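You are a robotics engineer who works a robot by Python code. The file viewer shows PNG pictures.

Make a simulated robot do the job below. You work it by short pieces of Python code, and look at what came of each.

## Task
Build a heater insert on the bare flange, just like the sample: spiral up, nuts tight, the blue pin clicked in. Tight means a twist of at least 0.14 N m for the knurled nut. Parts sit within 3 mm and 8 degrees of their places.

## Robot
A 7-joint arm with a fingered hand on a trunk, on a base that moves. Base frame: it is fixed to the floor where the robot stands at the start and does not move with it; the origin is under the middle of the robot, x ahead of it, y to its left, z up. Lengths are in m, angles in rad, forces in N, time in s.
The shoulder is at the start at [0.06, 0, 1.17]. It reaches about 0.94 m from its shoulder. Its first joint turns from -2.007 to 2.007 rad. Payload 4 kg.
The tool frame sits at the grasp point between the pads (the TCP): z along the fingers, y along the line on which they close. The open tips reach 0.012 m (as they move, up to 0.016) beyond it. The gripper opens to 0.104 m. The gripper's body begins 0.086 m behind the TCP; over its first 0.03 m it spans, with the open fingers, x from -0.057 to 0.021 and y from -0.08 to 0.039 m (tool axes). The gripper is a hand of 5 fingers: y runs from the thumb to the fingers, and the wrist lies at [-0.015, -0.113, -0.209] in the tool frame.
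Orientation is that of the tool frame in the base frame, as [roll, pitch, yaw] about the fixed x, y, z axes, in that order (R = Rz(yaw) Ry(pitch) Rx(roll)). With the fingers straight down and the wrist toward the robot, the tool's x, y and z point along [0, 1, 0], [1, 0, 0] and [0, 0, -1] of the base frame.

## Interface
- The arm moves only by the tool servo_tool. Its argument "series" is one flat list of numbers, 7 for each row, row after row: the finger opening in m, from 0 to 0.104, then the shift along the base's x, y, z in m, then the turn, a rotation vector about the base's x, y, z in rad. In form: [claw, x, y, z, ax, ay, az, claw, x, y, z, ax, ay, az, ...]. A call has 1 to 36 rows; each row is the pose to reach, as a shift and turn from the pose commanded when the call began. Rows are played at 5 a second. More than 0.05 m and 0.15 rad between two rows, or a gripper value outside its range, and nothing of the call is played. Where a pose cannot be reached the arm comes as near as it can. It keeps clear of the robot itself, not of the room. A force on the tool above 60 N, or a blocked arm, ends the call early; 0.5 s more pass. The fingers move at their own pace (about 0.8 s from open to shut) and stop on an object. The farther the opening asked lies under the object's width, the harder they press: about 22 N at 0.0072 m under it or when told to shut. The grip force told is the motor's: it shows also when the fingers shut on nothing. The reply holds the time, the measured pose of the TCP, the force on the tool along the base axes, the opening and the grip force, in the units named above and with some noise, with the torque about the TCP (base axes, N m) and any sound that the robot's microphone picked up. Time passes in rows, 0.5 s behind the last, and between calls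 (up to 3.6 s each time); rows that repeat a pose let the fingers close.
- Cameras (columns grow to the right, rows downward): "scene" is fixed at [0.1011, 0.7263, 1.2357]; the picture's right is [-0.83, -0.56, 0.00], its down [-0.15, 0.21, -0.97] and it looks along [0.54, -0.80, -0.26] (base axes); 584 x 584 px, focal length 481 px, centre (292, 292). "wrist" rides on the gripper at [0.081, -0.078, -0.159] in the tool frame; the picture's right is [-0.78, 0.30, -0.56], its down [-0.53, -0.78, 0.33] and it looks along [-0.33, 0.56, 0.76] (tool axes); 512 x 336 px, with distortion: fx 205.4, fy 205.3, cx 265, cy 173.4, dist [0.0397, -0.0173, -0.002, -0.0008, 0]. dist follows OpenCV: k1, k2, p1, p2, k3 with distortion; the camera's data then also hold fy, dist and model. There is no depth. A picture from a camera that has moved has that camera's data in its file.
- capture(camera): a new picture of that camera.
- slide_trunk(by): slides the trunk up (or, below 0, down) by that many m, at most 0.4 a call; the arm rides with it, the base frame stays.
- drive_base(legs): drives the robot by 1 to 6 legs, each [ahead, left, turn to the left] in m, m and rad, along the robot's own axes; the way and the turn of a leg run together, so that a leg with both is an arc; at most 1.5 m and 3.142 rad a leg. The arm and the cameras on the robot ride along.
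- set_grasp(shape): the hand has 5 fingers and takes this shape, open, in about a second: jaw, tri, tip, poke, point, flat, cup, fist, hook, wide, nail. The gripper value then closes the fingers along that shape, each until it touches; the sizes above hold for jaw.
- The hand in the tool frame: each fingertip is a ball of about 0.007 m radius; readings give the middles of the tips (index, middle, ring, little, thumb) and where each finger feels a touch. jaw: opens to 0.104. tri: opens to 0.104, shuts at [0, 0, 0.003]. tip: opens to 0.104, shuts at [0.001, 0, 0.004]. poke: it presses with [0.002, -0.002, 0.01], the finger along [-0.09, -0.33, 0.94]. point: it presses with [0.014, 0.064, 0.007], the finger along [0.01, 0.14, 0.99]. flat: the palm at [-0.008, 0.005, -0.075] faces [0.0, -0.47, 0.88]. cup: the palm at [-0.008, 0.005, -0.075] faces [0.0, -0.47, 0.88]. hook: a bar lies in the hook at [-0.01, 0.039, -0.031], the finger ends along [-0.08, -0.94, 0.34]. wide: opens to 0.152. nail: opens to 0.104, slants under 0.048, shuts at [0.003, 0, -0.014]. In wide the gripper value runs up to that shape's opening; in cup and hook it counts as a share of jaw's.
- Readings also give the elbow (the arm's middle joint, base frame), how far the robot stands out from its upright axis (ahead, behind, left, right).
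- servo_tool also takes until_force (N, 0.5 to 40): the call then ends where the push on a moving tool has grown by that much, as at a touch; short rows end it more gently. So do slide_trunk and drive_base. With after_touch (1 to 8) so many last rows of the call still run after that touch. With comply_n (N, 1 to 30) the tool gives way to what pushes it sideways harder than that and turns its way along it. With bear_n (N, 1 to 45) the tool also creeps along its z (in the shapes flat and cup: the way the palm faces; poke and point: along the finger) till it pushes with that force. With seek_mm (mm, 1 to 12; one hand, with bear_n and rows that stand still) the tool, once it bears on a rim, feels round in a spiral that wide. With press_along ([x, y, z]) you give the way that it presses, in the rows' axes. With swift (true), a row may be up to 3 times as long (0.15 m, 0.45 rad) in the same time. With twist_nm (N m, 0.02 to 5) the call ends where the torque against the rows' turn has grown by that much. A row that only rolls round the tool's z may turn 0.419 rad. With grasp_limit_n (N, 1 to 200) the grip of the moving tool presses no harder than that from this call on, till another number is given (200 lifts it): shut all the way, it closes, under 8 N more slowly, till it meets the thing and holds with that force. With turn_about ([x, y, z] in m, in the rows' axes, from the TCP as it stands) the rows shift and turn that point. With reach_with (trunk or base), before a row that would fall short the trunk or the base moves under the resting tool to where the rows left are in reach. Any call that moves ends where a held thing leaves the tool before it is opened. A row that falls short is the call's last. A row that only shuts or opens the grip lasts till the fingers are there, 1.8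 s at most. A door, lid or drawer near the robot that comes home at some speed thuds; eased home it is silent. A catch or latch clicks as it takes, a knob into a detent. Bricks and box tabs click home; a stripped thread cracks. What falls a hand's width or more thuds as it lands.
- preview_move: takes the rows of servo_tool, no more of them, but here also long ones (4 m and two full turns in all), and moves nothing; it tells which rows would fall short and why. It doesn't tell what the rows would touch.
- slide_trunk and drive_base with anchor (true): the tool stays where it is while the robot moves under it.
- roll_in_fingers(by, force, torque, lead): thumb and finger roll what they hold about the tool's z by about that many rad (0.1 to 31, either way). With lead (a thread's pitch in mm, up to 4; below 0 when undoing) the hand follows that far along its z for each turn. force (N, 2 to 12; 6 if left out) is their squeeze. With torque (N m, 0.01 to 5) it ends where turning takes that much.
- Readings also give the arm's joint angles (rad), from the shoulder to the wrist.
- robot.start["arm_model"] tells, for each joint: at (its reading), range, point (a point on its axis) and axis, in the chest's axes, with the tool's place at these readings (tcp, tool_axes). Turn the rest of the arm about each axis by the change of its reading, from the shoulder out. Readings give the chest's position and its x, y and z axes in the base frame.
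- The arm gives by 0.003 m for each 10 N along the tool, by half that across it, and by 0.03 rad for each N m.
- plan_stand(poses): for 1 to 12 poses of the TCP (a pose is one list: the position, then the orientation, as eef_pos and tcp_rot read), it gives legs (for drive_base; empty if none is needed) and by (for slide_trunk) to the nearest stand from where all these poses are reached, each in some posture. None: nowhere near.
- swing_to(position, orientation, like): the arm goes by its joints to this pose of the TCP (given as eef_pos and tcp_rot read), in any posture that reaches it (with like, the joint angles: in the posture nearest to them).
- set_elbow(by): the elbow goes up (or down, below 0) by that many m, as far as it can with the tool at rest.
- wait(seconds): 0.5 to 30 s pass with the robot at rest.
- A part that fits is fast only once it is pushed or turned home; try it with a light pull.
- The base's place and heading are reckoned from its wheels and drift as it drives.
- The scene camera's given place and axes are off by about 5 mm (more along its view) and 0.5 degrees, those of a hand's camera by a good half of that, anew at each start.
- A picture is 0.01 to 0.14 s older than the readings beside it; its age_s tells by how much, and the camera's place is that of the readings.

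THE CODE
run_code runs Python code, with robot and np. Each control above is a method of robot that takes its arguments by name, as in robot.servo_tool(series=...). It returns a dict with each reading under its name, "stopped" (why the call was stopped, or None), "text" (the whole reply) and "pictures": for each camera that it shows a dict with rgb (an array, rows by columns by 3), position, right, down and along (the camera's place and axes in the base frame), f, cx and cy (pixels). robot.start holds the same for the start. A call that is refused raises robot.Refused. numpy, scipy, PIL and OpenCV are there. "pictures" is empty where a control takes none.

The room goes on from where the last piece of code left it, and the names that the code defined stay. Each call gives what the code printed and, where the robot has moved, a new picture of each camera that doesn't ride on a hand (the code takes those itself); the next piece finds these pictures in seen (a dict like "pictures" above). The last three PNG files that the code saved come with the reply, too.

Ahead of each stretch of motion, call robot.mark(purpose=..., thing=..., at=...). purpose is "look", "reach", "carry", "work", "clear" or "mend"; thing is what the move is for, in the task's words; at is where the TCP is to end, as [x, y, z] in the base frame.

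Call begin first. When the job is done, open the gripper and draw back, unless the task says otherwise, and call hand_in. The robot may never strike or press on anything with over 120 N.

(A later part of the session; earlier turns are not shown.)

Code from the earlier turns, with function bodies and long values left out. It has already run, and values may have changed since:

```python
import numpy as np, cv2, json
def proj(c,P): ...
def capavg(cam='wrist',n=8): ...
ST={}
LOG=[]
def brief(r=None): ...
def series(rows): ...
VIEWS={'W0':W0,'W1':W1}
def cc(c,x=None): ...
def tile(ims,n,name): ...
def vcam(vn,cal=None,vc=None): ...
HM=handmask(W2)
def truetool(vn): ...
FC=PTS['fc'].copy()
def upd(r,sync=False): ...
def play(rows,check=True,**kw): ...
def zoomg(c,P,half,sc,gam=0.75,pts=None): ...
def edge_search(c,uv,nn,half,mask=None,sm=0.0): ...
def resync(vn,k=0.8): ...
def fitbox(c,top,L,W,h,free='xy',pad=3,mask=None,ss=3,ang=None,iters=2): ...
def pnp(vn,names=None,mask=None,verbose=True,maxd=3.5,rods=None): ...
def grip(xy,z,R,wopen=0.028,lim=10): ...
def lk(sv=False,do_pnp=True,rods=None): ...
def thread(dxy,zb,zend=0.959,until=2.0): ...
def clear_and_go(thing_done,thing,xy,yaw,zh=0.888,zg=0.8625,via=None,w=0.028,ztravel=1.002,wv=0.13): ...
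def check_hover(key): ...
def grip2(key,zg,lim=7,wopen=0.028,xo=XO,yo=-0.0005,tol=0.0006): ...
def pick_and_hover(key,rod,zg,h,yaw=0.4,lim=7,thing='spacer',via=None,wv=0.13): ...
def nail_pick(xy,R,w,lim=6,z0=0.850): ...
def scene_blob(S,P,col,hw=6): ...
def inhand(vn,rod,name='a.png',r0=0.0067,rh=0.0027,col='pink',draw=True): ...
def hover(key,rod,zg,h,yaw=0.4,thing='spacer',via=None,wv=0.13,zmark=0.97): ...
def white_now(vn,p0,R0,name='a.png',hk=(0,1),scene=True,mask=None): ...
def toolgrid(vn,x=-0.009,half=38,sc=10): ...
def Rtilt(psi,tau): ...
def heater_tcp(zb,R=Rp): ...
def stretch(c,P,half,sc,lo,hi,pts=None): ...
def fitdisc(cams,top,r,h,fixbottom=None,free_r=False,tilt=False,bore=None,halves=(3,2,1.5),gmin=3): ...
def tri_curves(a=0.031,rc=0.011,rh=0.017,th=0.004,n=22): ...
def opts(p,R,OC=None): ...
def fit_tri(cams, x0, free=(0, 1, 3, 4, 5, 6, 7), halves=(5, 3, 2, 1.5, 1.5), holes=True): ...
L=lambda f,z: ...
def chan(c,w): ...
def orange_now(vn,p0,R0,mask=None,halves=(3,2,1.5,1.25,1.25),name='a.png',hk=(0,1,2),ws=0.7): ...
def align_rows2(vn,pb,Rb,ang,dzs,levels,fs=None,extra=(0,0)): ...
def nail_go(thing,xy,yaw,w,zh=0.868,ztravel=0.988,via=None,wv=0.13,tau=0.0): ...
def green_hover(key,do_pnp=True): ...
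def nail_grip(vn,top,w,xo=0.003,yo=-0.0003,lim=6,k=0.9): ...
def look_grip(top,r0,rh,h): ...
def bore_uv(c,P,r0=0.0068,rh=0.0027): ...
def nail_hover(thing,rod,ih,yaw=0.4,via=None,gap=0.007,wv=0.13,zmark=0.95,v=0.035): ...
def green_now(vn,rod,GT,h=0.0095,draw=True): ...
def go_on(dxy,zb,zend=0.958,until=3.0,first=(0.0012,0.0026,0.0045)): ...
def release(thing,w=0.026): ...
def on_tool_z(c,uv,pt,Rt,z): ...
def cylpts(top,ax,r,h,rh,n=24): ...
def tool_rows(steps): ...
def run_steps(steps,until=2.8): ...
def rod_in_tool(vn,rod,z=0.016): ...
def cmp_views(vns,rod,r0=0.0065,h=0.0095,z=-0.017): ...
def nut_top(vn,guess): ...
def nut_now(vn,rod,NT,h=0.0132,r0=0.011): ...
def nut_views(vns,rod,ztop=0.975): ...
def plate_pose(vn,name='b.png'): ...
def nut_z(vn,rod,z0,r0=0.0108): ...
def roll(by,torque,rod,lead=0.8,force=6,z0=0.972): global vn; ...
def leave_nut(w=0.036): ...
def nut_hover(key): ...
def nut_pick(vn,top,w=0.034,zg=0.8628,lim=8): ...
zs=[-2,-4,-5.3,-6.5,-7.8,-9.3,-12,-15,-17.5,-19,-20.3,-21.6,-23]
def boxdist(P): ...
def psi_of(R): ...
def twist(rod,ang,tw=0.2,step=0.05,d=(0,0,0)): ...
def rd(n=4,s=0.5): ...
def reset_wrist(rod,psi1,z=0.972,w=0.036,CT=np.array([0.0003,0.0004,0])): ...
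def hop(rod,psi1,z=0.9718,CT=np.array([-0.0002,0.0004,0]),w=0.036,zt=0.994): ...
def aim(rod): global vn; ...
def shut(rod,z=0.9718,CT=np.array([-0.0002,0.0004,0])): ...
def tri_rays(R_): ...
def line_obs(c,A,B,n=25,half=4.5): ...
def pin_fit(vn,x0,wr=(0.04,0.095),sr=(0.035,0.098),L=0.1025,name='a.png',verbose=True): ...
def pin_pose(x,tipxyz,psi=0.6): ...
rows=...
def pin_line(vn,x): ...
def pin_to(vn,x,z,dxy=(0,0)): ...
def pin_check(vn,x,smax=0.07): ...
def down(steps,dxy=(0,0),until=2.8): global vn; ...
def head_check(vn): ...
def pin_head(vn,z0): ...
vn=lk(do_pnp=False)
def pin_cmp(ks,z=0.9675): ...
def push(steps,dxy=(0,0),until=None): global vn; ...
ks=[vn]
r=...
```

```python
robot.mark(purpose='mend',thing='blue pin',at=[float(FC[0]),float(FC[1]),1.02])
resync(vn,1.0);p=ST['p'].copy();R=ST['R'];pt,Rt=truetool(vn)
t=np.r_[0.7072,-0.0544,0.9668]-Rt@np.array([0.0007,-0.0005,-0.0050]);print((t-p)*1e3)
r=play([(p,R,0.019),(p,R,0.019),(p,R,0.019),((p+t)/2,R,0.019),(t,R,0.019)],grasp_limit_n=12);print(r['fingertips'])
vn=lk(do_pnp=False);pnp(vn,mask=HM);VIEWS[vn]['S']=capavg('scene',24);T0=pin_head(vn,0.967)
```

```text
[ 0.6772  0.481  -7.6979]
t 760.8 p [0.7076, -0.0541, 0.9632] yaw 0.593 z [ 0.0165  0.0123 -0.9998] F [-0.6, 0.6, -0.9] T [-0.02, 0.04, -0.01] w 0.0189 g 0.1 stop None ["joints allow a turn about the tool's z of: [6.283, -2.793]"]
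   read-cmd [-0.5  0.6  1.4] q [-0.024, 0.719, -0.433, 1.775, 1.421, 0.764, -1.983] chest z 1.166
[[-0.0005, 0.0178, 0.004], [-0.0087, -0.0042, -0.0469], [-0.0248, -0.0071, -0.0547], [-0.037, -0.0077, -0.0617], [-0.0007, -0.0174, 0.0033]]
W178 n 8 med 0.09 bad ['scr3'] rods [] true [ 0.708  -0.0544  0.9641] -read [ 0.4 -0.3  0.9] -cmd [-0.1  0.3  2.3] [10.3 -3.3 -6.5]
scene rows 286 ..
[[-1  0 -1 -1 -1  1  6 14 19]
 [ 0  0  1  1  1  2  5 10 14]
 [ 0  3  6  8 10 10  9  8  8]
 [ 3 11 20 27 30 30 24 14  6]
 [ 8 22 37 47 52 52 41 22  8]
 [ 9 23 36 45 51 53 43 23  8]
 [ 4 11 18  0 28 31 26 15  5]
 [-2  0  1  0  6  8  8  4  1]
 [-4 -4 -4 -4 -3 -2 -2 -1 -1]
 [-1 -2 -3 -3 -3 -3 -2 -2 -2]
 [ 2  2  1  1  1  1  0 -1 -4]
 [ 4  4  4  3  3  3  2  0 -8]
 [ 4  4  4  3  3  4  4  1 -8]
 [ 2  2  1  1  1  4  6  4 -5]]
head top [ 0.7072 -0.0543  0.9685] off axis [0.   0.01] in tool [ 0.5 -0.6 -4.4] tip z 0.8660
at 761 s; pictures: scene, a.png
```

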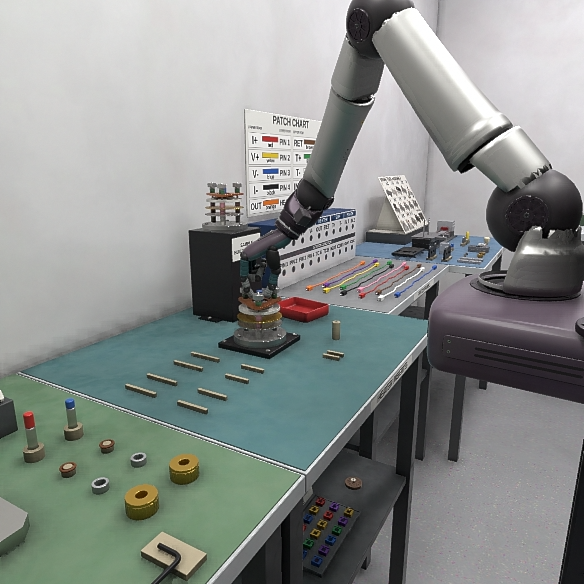

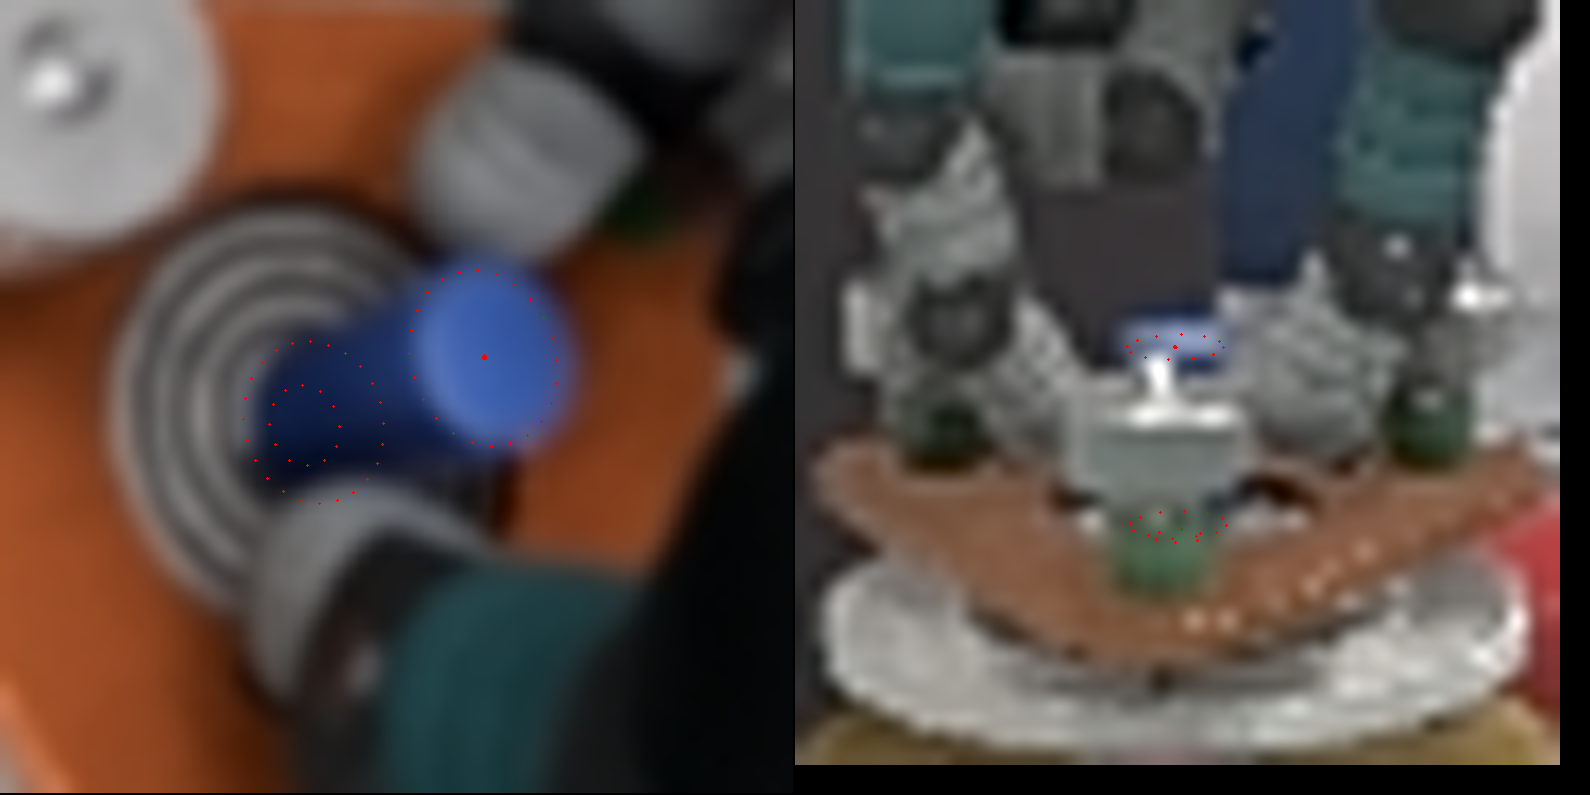

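```python
p=ST['p']+[0,0,-0.001];R=ST['R']
r=play([(p,R,0.019),(p,R,0.0)],grasp_limit_n=12);print(r['fingertips'])
ks=[]
r=push([-1.5,-3,-4.5,-6,-8,-10,-10,-10],until=3.0);ks.append(vn)
pin_cmp(['W178']+ks,0.9685)
```

```text
t 762.0 p [0.7076, -0.0563, 0.9622] yaw 0.593 z [ 0.0165  0.0123 -0.9998] F [0.9, 0.0, 0.9] T [-0.04, -0.02, 0.01] w 0.0089 g 12.4 stop None ['touch: [[0.0009, 0.0061, 0.0023], -, -, -, [0.0014, -0.006, 0.0019]]', "joints allow a turn about the tool's z of: [6.283, -2.793]"]
   read-cmd [-0.5 -1.6  1.4] q [-0.023, 0.724, -0.431, 1.775, 1.426, 0.764, -1.988] chest z 1.1659
[[0.001, 0.0082, 0.0027], [-0.0085, -0.004, -0.0504], [-0.0252, -0.0073, -0.0578], [-0.036, -0.0075, -0.065], [0.0002, -0.0091, 0.0023]]
W179 t 763.1 cmd z 0.9626 true [ 0.7082 -0.0549  0.9626] F [-0.4, 0.1, -0.2] None w 0.0077 heard None STOP
at 763 s; pictures: scene, a.png
```

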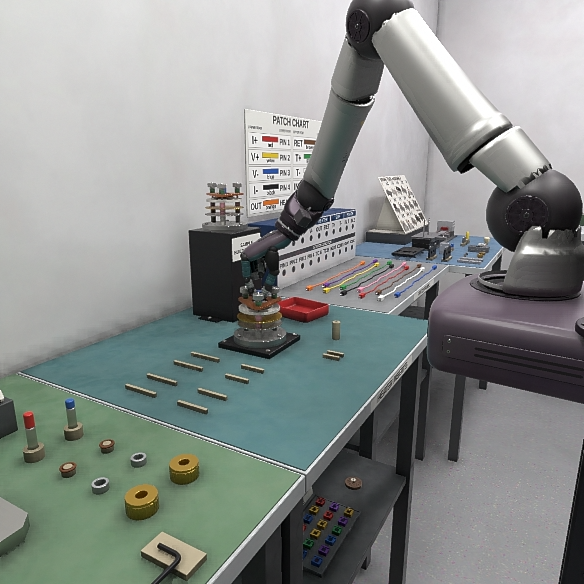

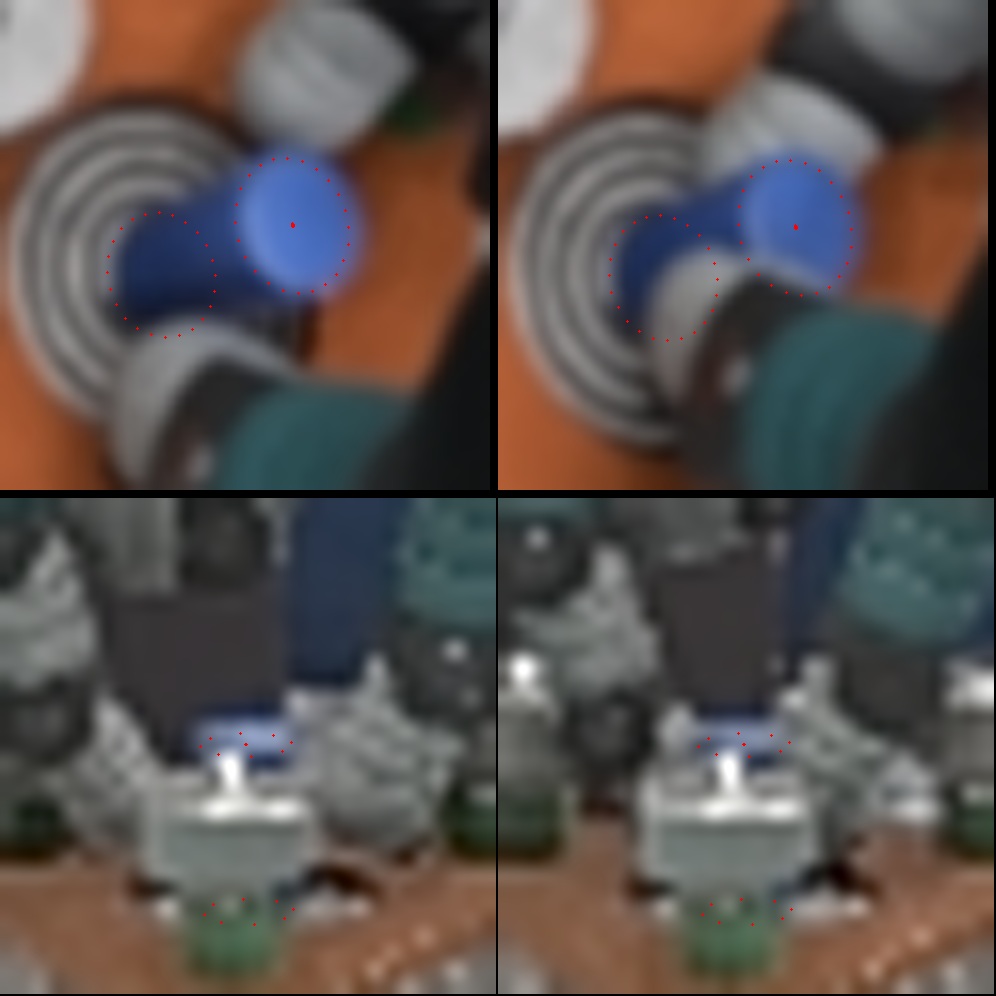

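```python
ks=[]
for k in range(4):
    r=push([-1,-1.5,-1.5,-1.5]);ks.append(vn)
    if r['mean force'][2]<-3.0: break
pin_cmp((['W179']+ks)[-4:],0.9685)
```

```text
W180 t 764.0 cmd z 0.9641 true [ 0.7079 -0.0545  0.963 ] F [1.1, -0.2, -0.3] [0.08, -0.25, -0.96] w 0.0076 heard None None
W181 t 764.9 cmd z 0.9656 true [ 0.7081 -0.0545  0.9637] F [0.5, -0.4, -3.2] [-0.42, 0.3, -3.23] w 0.0076 heard None None
at 765 s; pictures: scene, a.png
```

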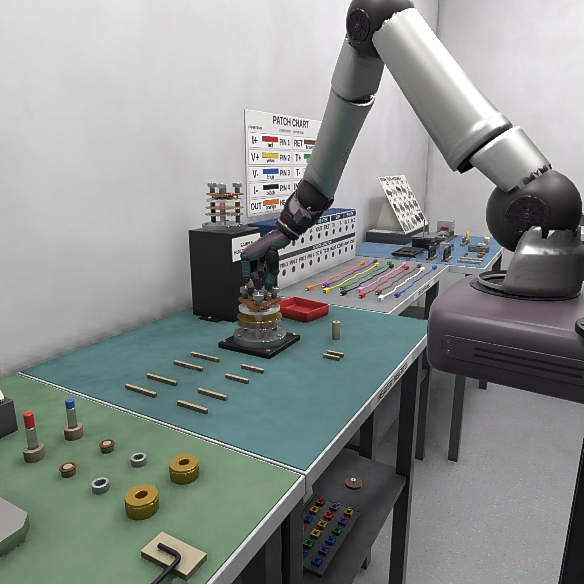

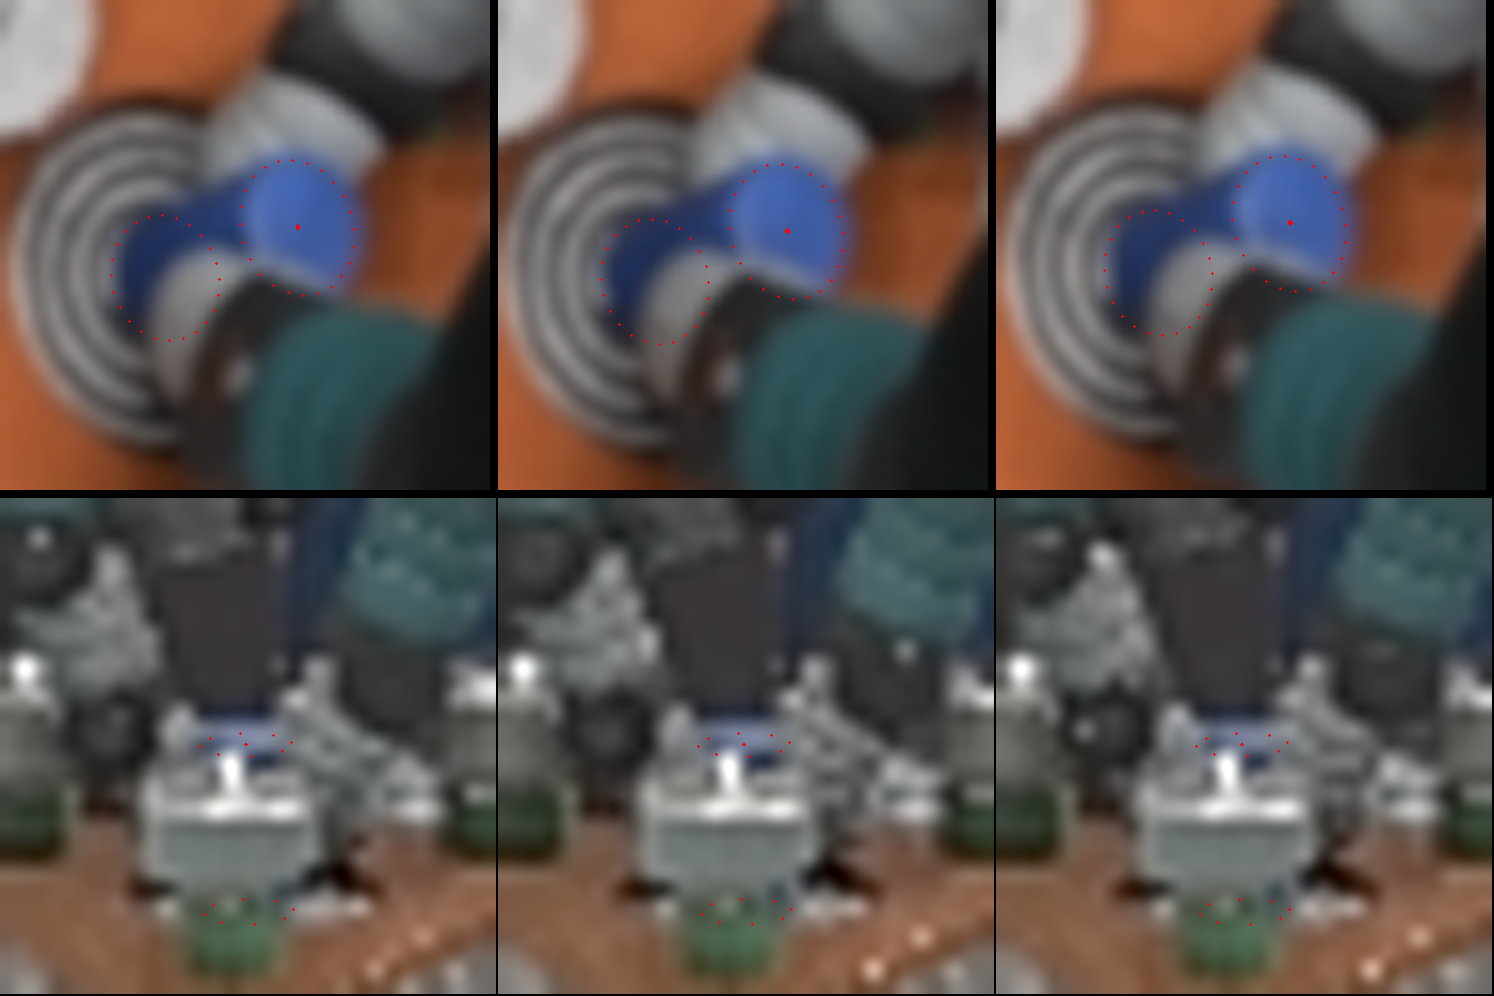

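```python
robot.mark(purpose='work',thing='blue pin',at=[float(FC[0]),float(FC[1]),0.959])
ks=[]
for st in ([2,4,5,5,5],[1,1.5,1.5,1.5],[1,1.5,1.5,1.5],[1,1.5,1.5,1.5],[1,1.5,1.5,1.5],[1,1.5,1.5,1.5]):
    r=push(st);ks.append(vn)
    if r.get('heard') or r['mean force'][2]>9.5 or truetool(vn)[0][2]<0.957: break
print(r.get('touch'));pin_cmp((['W181']+ks)[-4:],0.9675)
```

```text
W182 t 766.0 cmd z 0.9606 true [ 0.708  -0.0547  0.962 ] F [-0.7, -0.5, 2.6] [0.03, 0.14, 2.1] w 0.0076 heard None None
W183 t 766.9 cmd z 0.9591 true [ 0.7084 -0.0548  0.9616] F [-0.9, -0.2, 5.1] [-1.25, 0.08, 5.66] w 0.0076 heard None None
W184 t 767.8 cmd z 0.9576 true [ 0.7086 -0.0546  0.9606] F [-1.1, -1.7, 6.2] [-1.19, -0.72, 6.39] w 0.0076 heard None None
W185 t 768.7 cmd z 0.9561 true [ 0.7088 -0.0547  0.9591] F [-1.7, 0.5, 7.0] [-2.12, -0.32, 7.47] w 0.0077 heard None None
W186 t 769.6 cmd z 0.9546 true [ 0.7085 -0.0546  0.9589] F [-1.4, -0.2, 9.4] [-0.66, -0.62, 9.56] w 0.007 heard None None
[[0.0025, 0.0066, 0.0035], None, None, None, [-0.0002, -0.0071, 0.0027]]
at 770 s; pictures: scene, a.png
```

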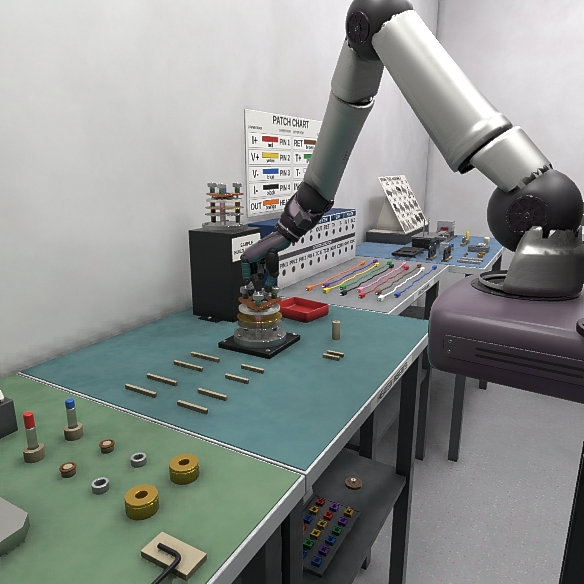

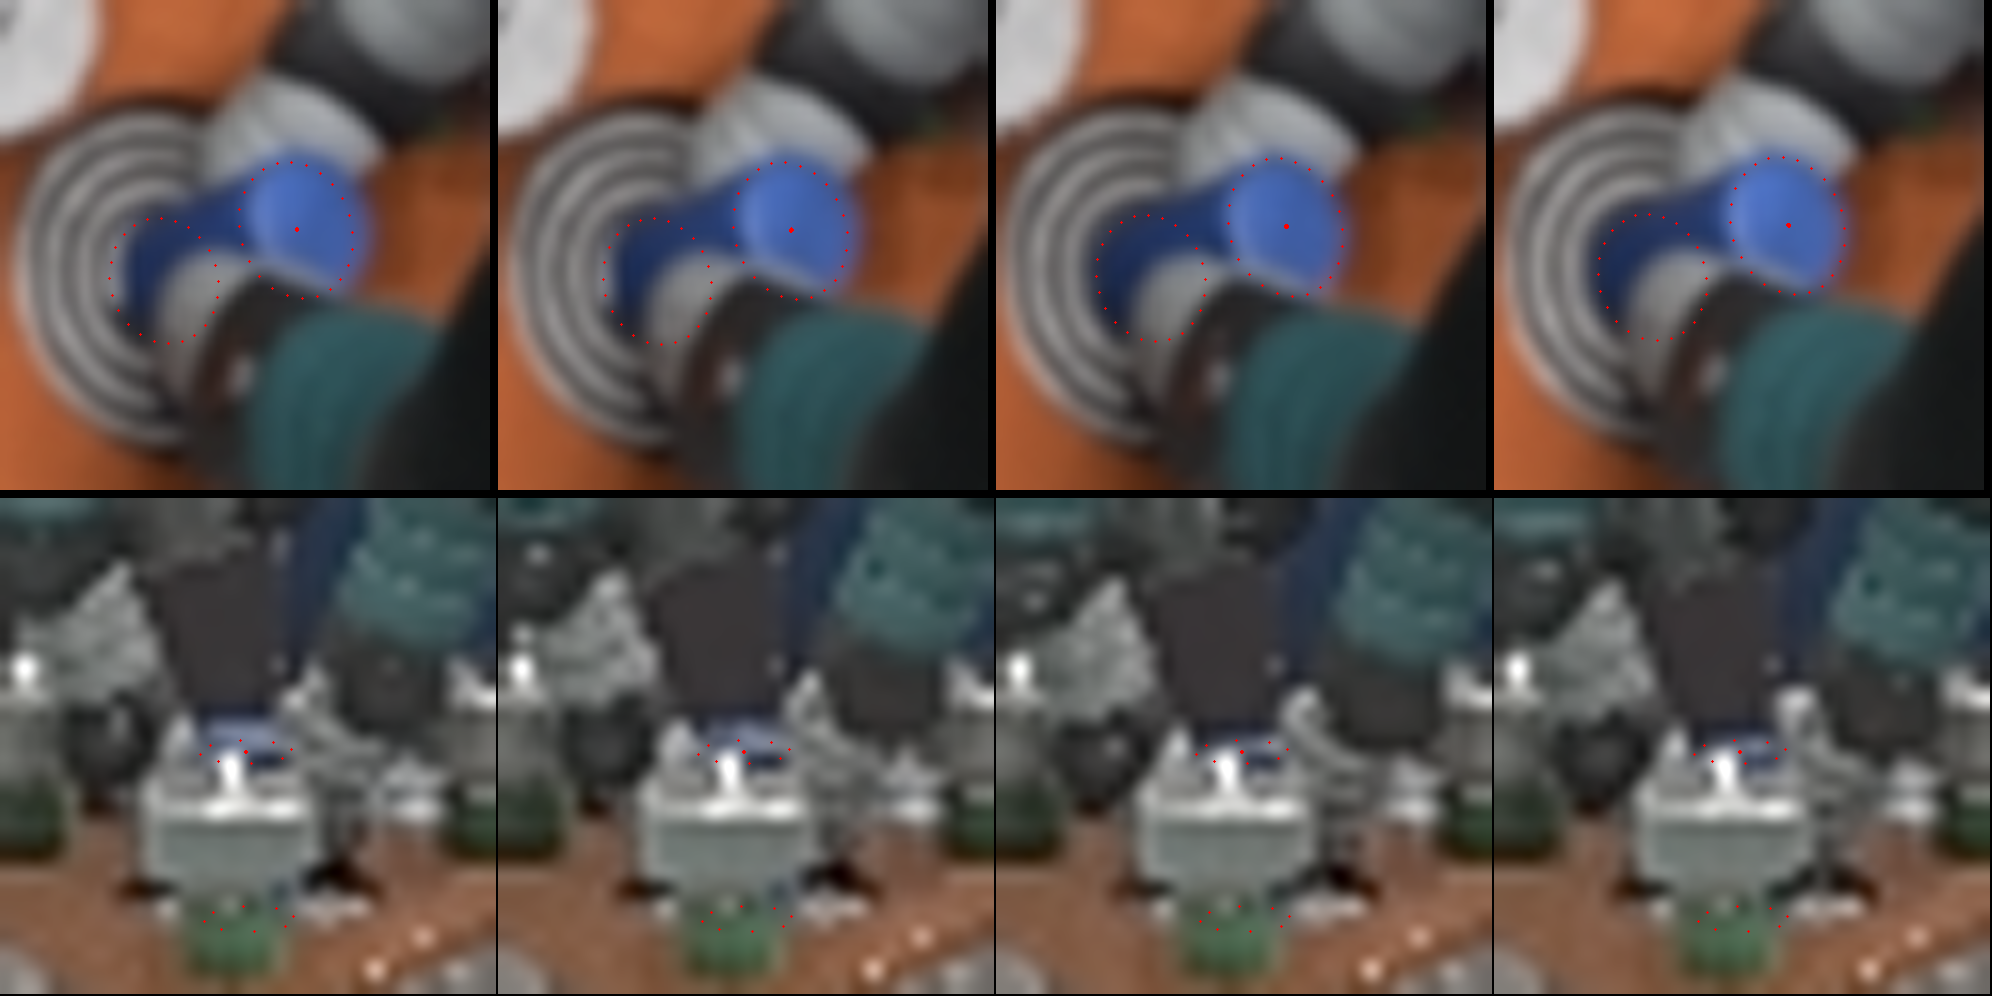

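```python
def head_z(vn,z0=0.968):
    # height of the head from the far rim of its top face
    c=vcam(vn);a=np.linspace(0,2*np.pi,72,endpoint=False);N=np.c_[np.cos(a),np.sin(a),0*a];v=c['position'][:2]-FC[:2];v/=np.linalg.norm(v);N=N[N[:,:2]@v<-0.8];co=chan(c,[-1,0,1]);z=z0
    for it in range(4):
        P=np.r_[FC[:2],z]+0.0062*N;uv=proj(c,P);tt=proj(c,P+1e-4*np.cross([0,0,1.],N))-uv;tt/=np.linalg.norm(tt,axis=1)[:,None];nn=np.c_[-tt[:,1],tt[:,0]]
        off,st,ok=edge_search(co,uv,nn,3.0,None);g=((proj(c,P+[0,0,0.001])-uv)*nn).sum(1);z+=0.001*np.median((off/g)[ok])
    return z
print([(k,round(head_z(k),4)) for k in ['W%d'%i for i in [161,162,163,164]+list(range(169,187))]])
```

```text
[('W161', np.float64(0.9681)), ('W162', np.float64(0.9669)), ('W163', np.float64(0.9677)), ('W164', np.float64(0.97)), ('W169', np.float64(0.969)), ('W170', np.float64(0.9667)), ('W171', np.float64(0.9666)), ('W172', np.float64(0.9666)), ('W173', np.float64(0.9669)), ('W174', np.float64(0.9666)), ('W175', np.float64(0.9668)), ('W176', np.float64(0.9677)), ('W177', np.float64(0.9696)), ('W178', np.float64(0.97)), ('W179', np.float64(0.9696)), ('W180', np.float64(0.9694)), ('W181', np.float64(0.9696)), ('W182', np.float64(0.9694)), ('W183', np.float64(0.9698)), ('W184', np.float64(0.969)), ('W185', np.float64(0.9677)), ('W186', np.float64(0.9674))]
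at 770 s; pictures: none, as the robot has not moved
```

```python
ks=[]
for st in ([1,1.5,1.5,1.5],[-2,-4,-5.5,-6,-6,-6],[-1,-1.5,-1.5,-1.5],[-1,-1.5,-1.5,-1.5],[-1,-1.5,-1.5,-1.5],[-1,-1.5,-1.5,-1.5],[-1,-1.5,-1.5,-1.5]):
    r=push(st);ks.append(vn);hz=head_z(vn);print('    head z %.4f'%hz)
    if r['mean force'][2]<-3.6 or hz>0.9695: break
pin_cmp(ks[:1]+ks[-3:],0.967)
```

```text
W187 t 770.5 cmd z 0.9531 true [ 0.7086 -0.0548  0.9586] F [-1.7, 0.4, 11.6] [-1.12, 0.48, 11.58] w 0.007 heard None None
    head z 0.9674
W188 t 771.8 cmd z 0.9591 true [ 0.7083 -0.0547  0.96  ] F [-0.5, 0.1, 0.6] [0.23, -0.46, 2.29] w 0.007 heard None None
    head z 0.9672
W189 t 772.7 cmd z 0.9606 true [ 0.7084 -0.0547  0.9603] F [-0.8, 0.5, 0.0] [-0.18, 0.64, 0.04] w 0.0068 heard None None
    head z 0.9674
W190 t 773.6 cmd z 0.9621 true [ 0.7075 -0.0547  0.9613] F [1.0, 0.9, 0.0] [0.37, 0.71, 0.13] w 0.0059 heard None None
    head z 0.9669
W191 t 774.5 cmd z 0.9636 true [ 0.7077 -0.0548  0.962 ] F [0.0, 0.2, -2.4] [0.06, 0.69, -2.46] w 0.006 heard None None
    head z 0.9673
W192 t 775.4 cmd z 0.9651 true [ 0.7079 -0.0548  0.9637] F [-0.7, 0.2, -2.5] [-0.18, 0.17, -3.42] w 0.0061 heard None None
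    head z 0.9691
W193 t 776.3 cmd z 0.9666 true [ 0.7081 -0.0546  0.9651] F [-1.1, -0.3, -2.5] [-0.75, 0.31, -2.12] w 0.0061 heard None None
    head z 0.9694
at 776 s; pictures: scene, a.png
```

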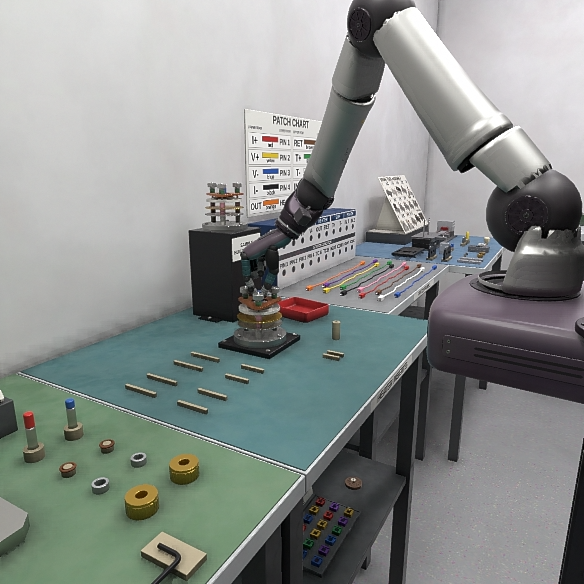

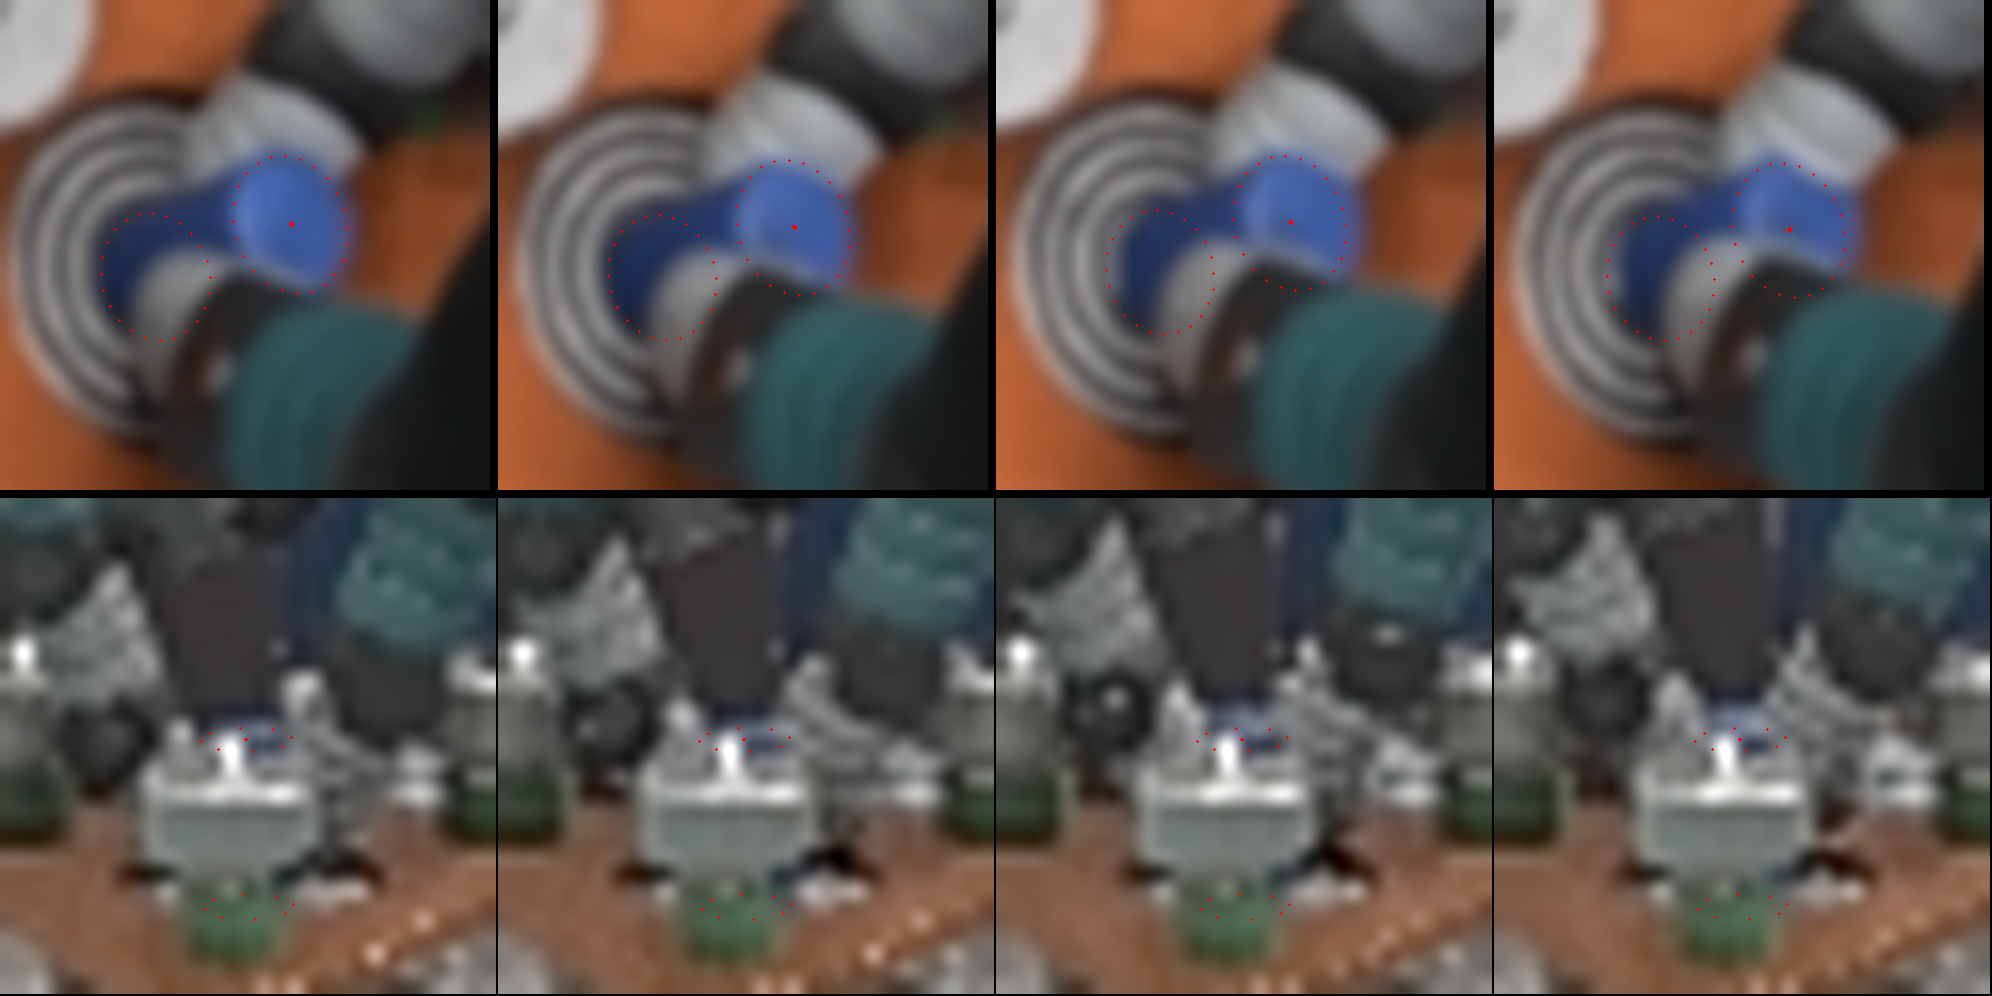

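```python
robot.mark(purpose='mend',thing='blue pin',at=[float(FC[0]),float(FC[1]),1.02])
ks=[]
r=push([-2,-6,-11,-16,-22,-28,-33,-36,-36,-36],until=6);ks.append(vn);print('    head z %.4f'%head_z(vn,truetool(vn)[0][2]+0.003),r['stopped'])
if not r['stopped']:
    r=push([-4,-9,-14,-18,-21,-21,-21],until=6);ks.append(vn);print('    head z %.4f'%head_z(vn,truetool(vn)[0][2]+0.003),r.get('touch'))
head_check(vn)
```

```text
W194 t 779.1 cmd z 1.0026 true [ 0.7086 -0.0543  1.0033] F [-1.4, 0.1, -3.3] [-0.38, -0.27, -6.43] w 0.0061 heard None None
    head z 1.0044 None
W195 t 780.5 cmd z 1.0160 true [ 0.7086 -0.0545  1.0166] F [-0.4, 0.0, 0.0] None w 0.0047 heard pop STOP
    head z 1.0197 [[0.0012, 0.0059, 0.0027], None, None, None, [-0.0017, -0.0066, 0.0024]]
head [ 0.7083 -0.0549  1.0205] to axis [-1.18  0.54] tip z 0.9180
at 781 s; pictures: scene, a.png
```

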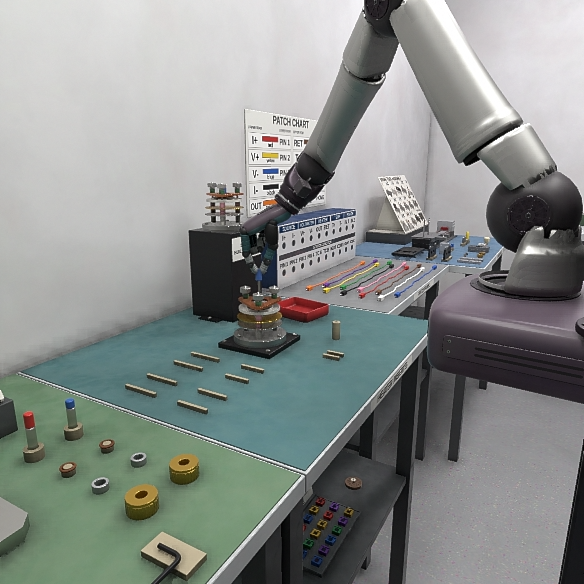

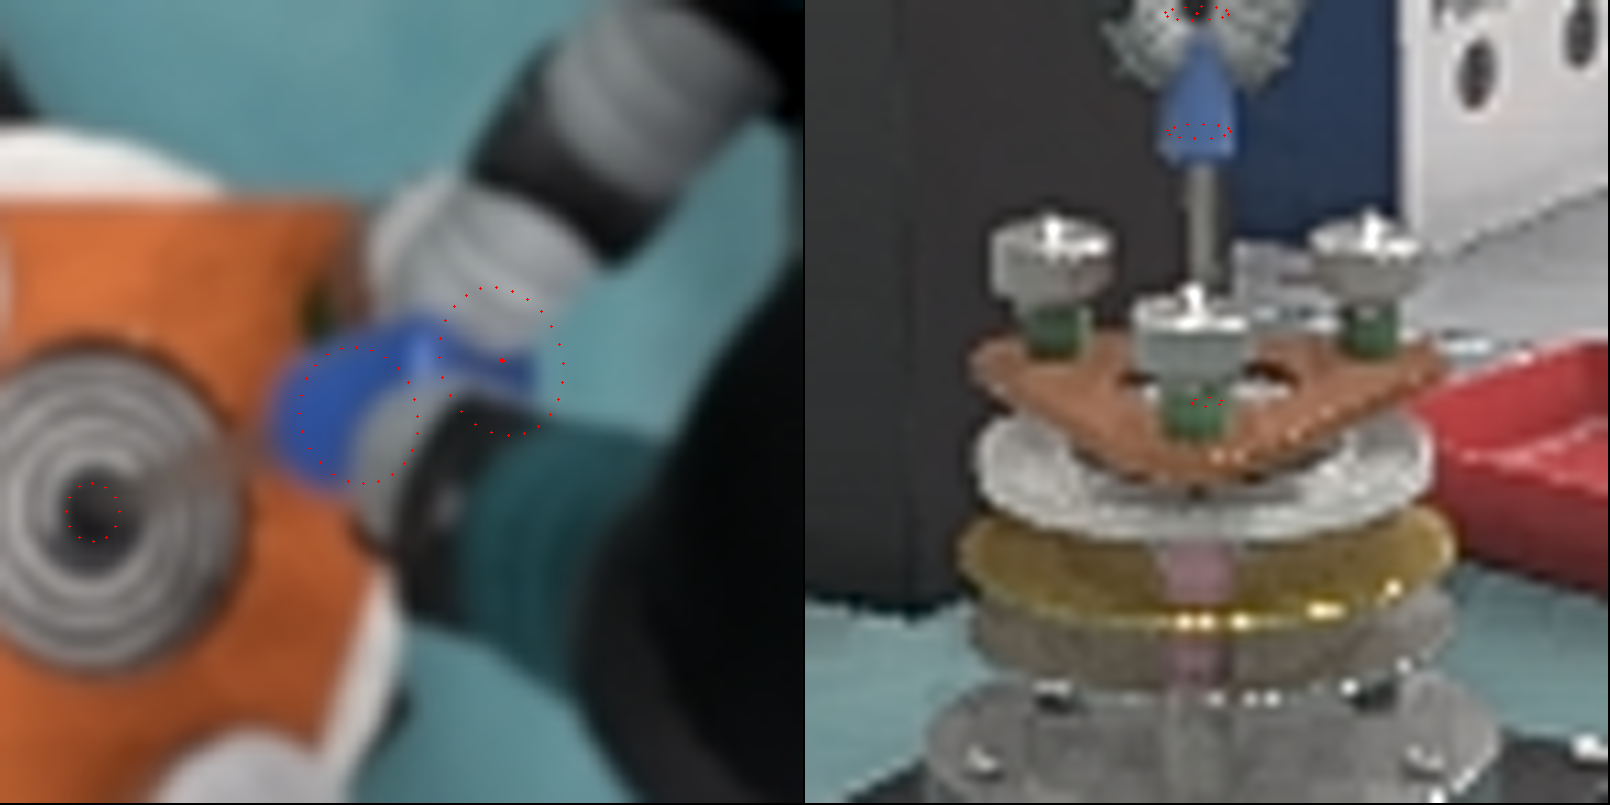

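```python
p=ST['p'].copy();R=ST['R']
r=play([(p+[-0.0004,0.0002,z],R,0.0) for z in (0.003,0.005)]);print(r.get('heard'),r.get('touch'));assert r.get('touch')
robot.mark(purpose='work',thing='blue pin',at=[float(FC[0]),float(FC[1]),0.963])
p=ST['p'].copy();zs=[2,5,8,11,14.5,18.5,23,28,33,38,43,47,51,54,57,59.5,62,64,66,68,70]
rows=[(p-[0,0,1e-3*z],R,0.0) for z in zs];rows+=[(rows[-1][0],R,0.019),(rows[-1][0]+[0,0,0.002],R,0.019),(rows[-1][0]+[0,0,0.003],R,0.019)]
print(rows[-4][0])
r=robot.servo_tool(series=series(rows),until_force=11,after_touch=3);upd(r);ST['p']=np.r_[p[:2],ST['mp'][2]];ST['w']=0.019;brief(r)
vn=lk(do_pnp=False);pnp(vn,mask=HM);VIEWS[vn]['S']=capavg('scene',24);print('head z %.4f'%head_z(vn));pin_cmp(['W178',vn],0.967)
```

```text
t 781.5 p [0.7086, -0.0542, 1.022] yaw 0.594 z [ 0.0176  0.0107 -0.9998] F [-0.3, -0.3, 1.4] T [0.02, -0.04, -0.04] w 0.0032 g 10.7 stop None ["joints allow a turn about the tool's z of: [4.014, -2.793]"]
   read-cmd [0.9 0.3 1. ] q [-0.058, 0.6, -0.475, 1.759, 1.257, 0.805, -1.803] chest z 1.1674
None None
Traceback (most recent call last):
  File "code265", line 3, in <module>
    r=play([(p+[-0.0004,0.0002,z],R,0.0) for z in (0.003,0.005)]);print(r.get('heard'),r.get('touch'));assert r.get('touch')
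                                                                                                              ~~~~~^^^^^^^^^
AssertionError
at 782 s; pictures: scene
```

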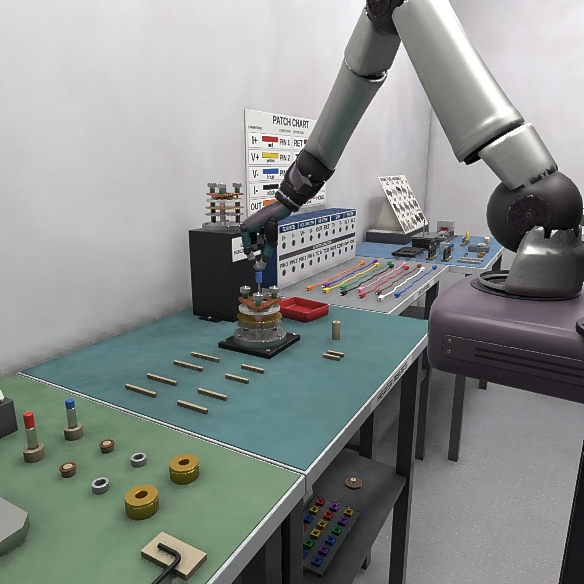

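```python
vn=lk(do_pnp=False);pnp(vn,mask=HM);VIEWS[vn]['S']=capavg('scene',24);cs=cc(VIEWS[vn]['S']);c=vcam(vn)
pts=np.c_[np.tile(FC[:2],(9,1)),np.linspace(0.985,1.025,9)]
tile([stretch(c,np.r_[FC[:2],0.995],34,11,10,220,pts=pts),zoomg(cs,np.r_[FC[:2],0.995],22,17,pts=pts)],2,'a.png');print(ST['r']['fingertips'])
```

```text
W196 n 8 med 0.07 bad [] rods [] true [ 0.7079 -0.0545  1.0223] -read [-0.7 -0.3  0.3] -cmd [ 0.3 -0.1  1.3] [10.  -5.3 -6.1]
[[0.0019, 0.0014, 0.0018], [-0.0082, -0.0016, -0.0595], [-0.0259, -0.004, -0.0659], [-0.0373, -0.0046, -0.0709], [-0.0024, -0.0043, 0.0007]]
at 782 s; pictures: a.png
```

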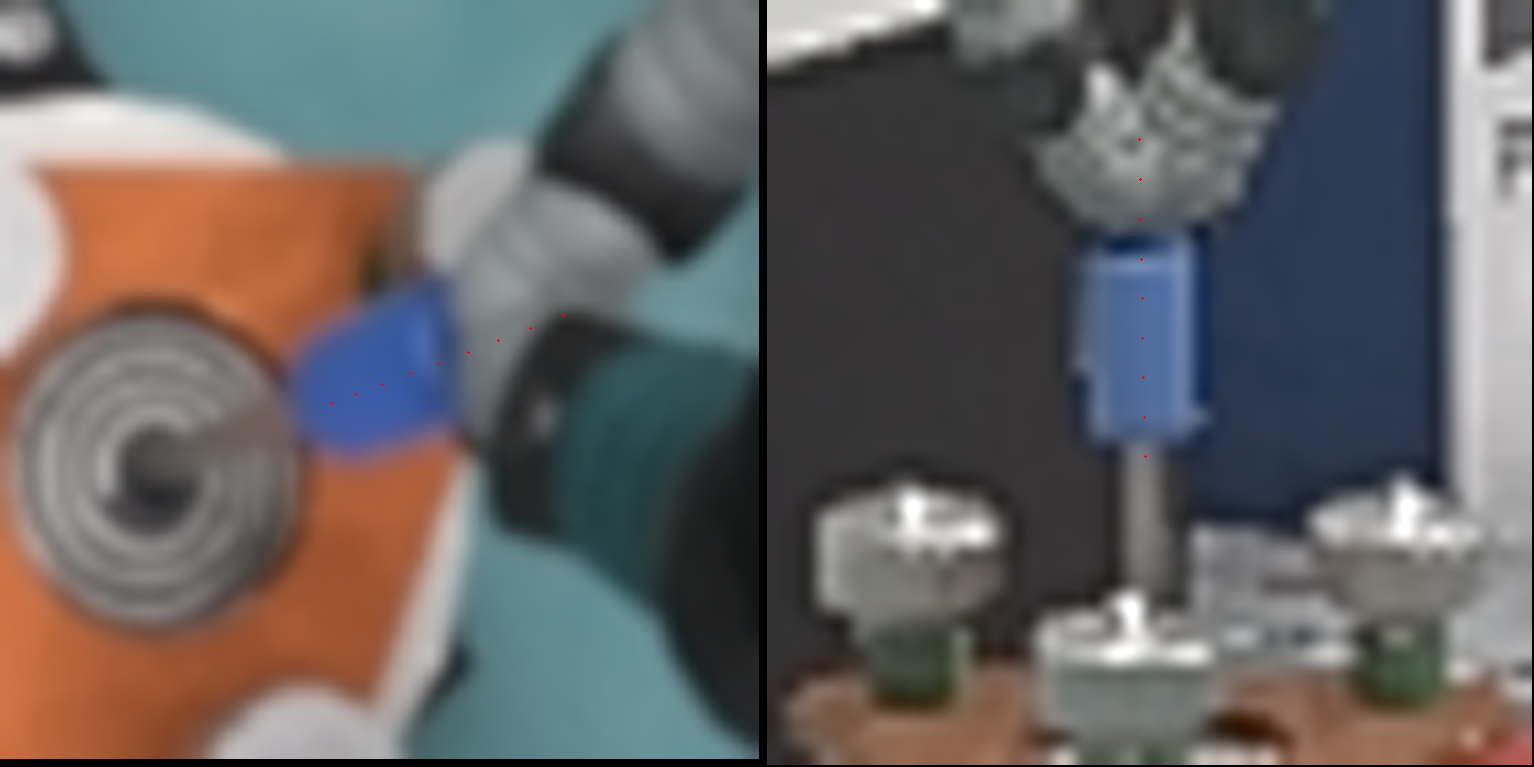

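```python
R=ST['R'];p=ST['p']+R[:,0]*0.0005+R[:,1]*0.0007
robot.mark(purpose='work',thing='blue pin',at=[float(FC[0]),float(FC[1]),0.973])
zs=[1.5,3.5,6,9,12.5,16.5,21,25.5,30,34.5,39,43,46.5,49.5,52,54,56,58,60,62,64]
rows=[(p-[0,0,1e-3*z],R,0.0) for z in zs];e=rows[-1][0];rows+=[(e,R,0.0),(e+[0,0,0.005],R,0.0),(e+[0,0,0.012],R,0.0)]
print(e)
r=robot.servo_tool(series=series(rows),until_force=11,after_touch=3);upd(r);ST['p']=np.r_[p[:2],ST['mp'][2]];brief(r);print(r['fingertips'])
vn=lk(do_pnp=False);pnp(vn,mask=HM);VIEWS[vn]['S']=capavg('scene',24);print('head z %.4f'%head_z(vn));pin_cmp(['W178','W187',vn],0.967)
```

```text
[ 0.708  -0.0536  0.957 ]
t 782.3 p [0.7081, -0.0538, 1.0212] yaw 0.594 z [ 0.0148  0.0112 -0.9998] F [0.3, -0.4, 0.1] T [0.0, 0.0, 0.05] w 0.0 g 12.5 stop stopped in row 2: the held thing left the tool; the commanded pose is now the measured one ["joints allow a turn about the tool's z of: [4.014, -2.793]", 'stopped in row 2: the held thing left the tool; the commanded pose is now the measured one']
[[0.0019, 0.0026, 0.003], [-0.0083, -0.0036, -0.0508], [-0.025, -0.0064, -0.0595], [-0.0362, -0.0082, -0.0654], [-0.0015, -0.0045, 0.0027]]
W197 n 8 med 0.07 bad [] rods [] true [ 0.708 -0.054  1.021] -read [-0.1 -0.2 -0.2] -cmd [-0.  -0.4 -0.2] [10.4 -3.1 -6.5]
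head z nan
at 782 s; pictures: scene, a.png
```

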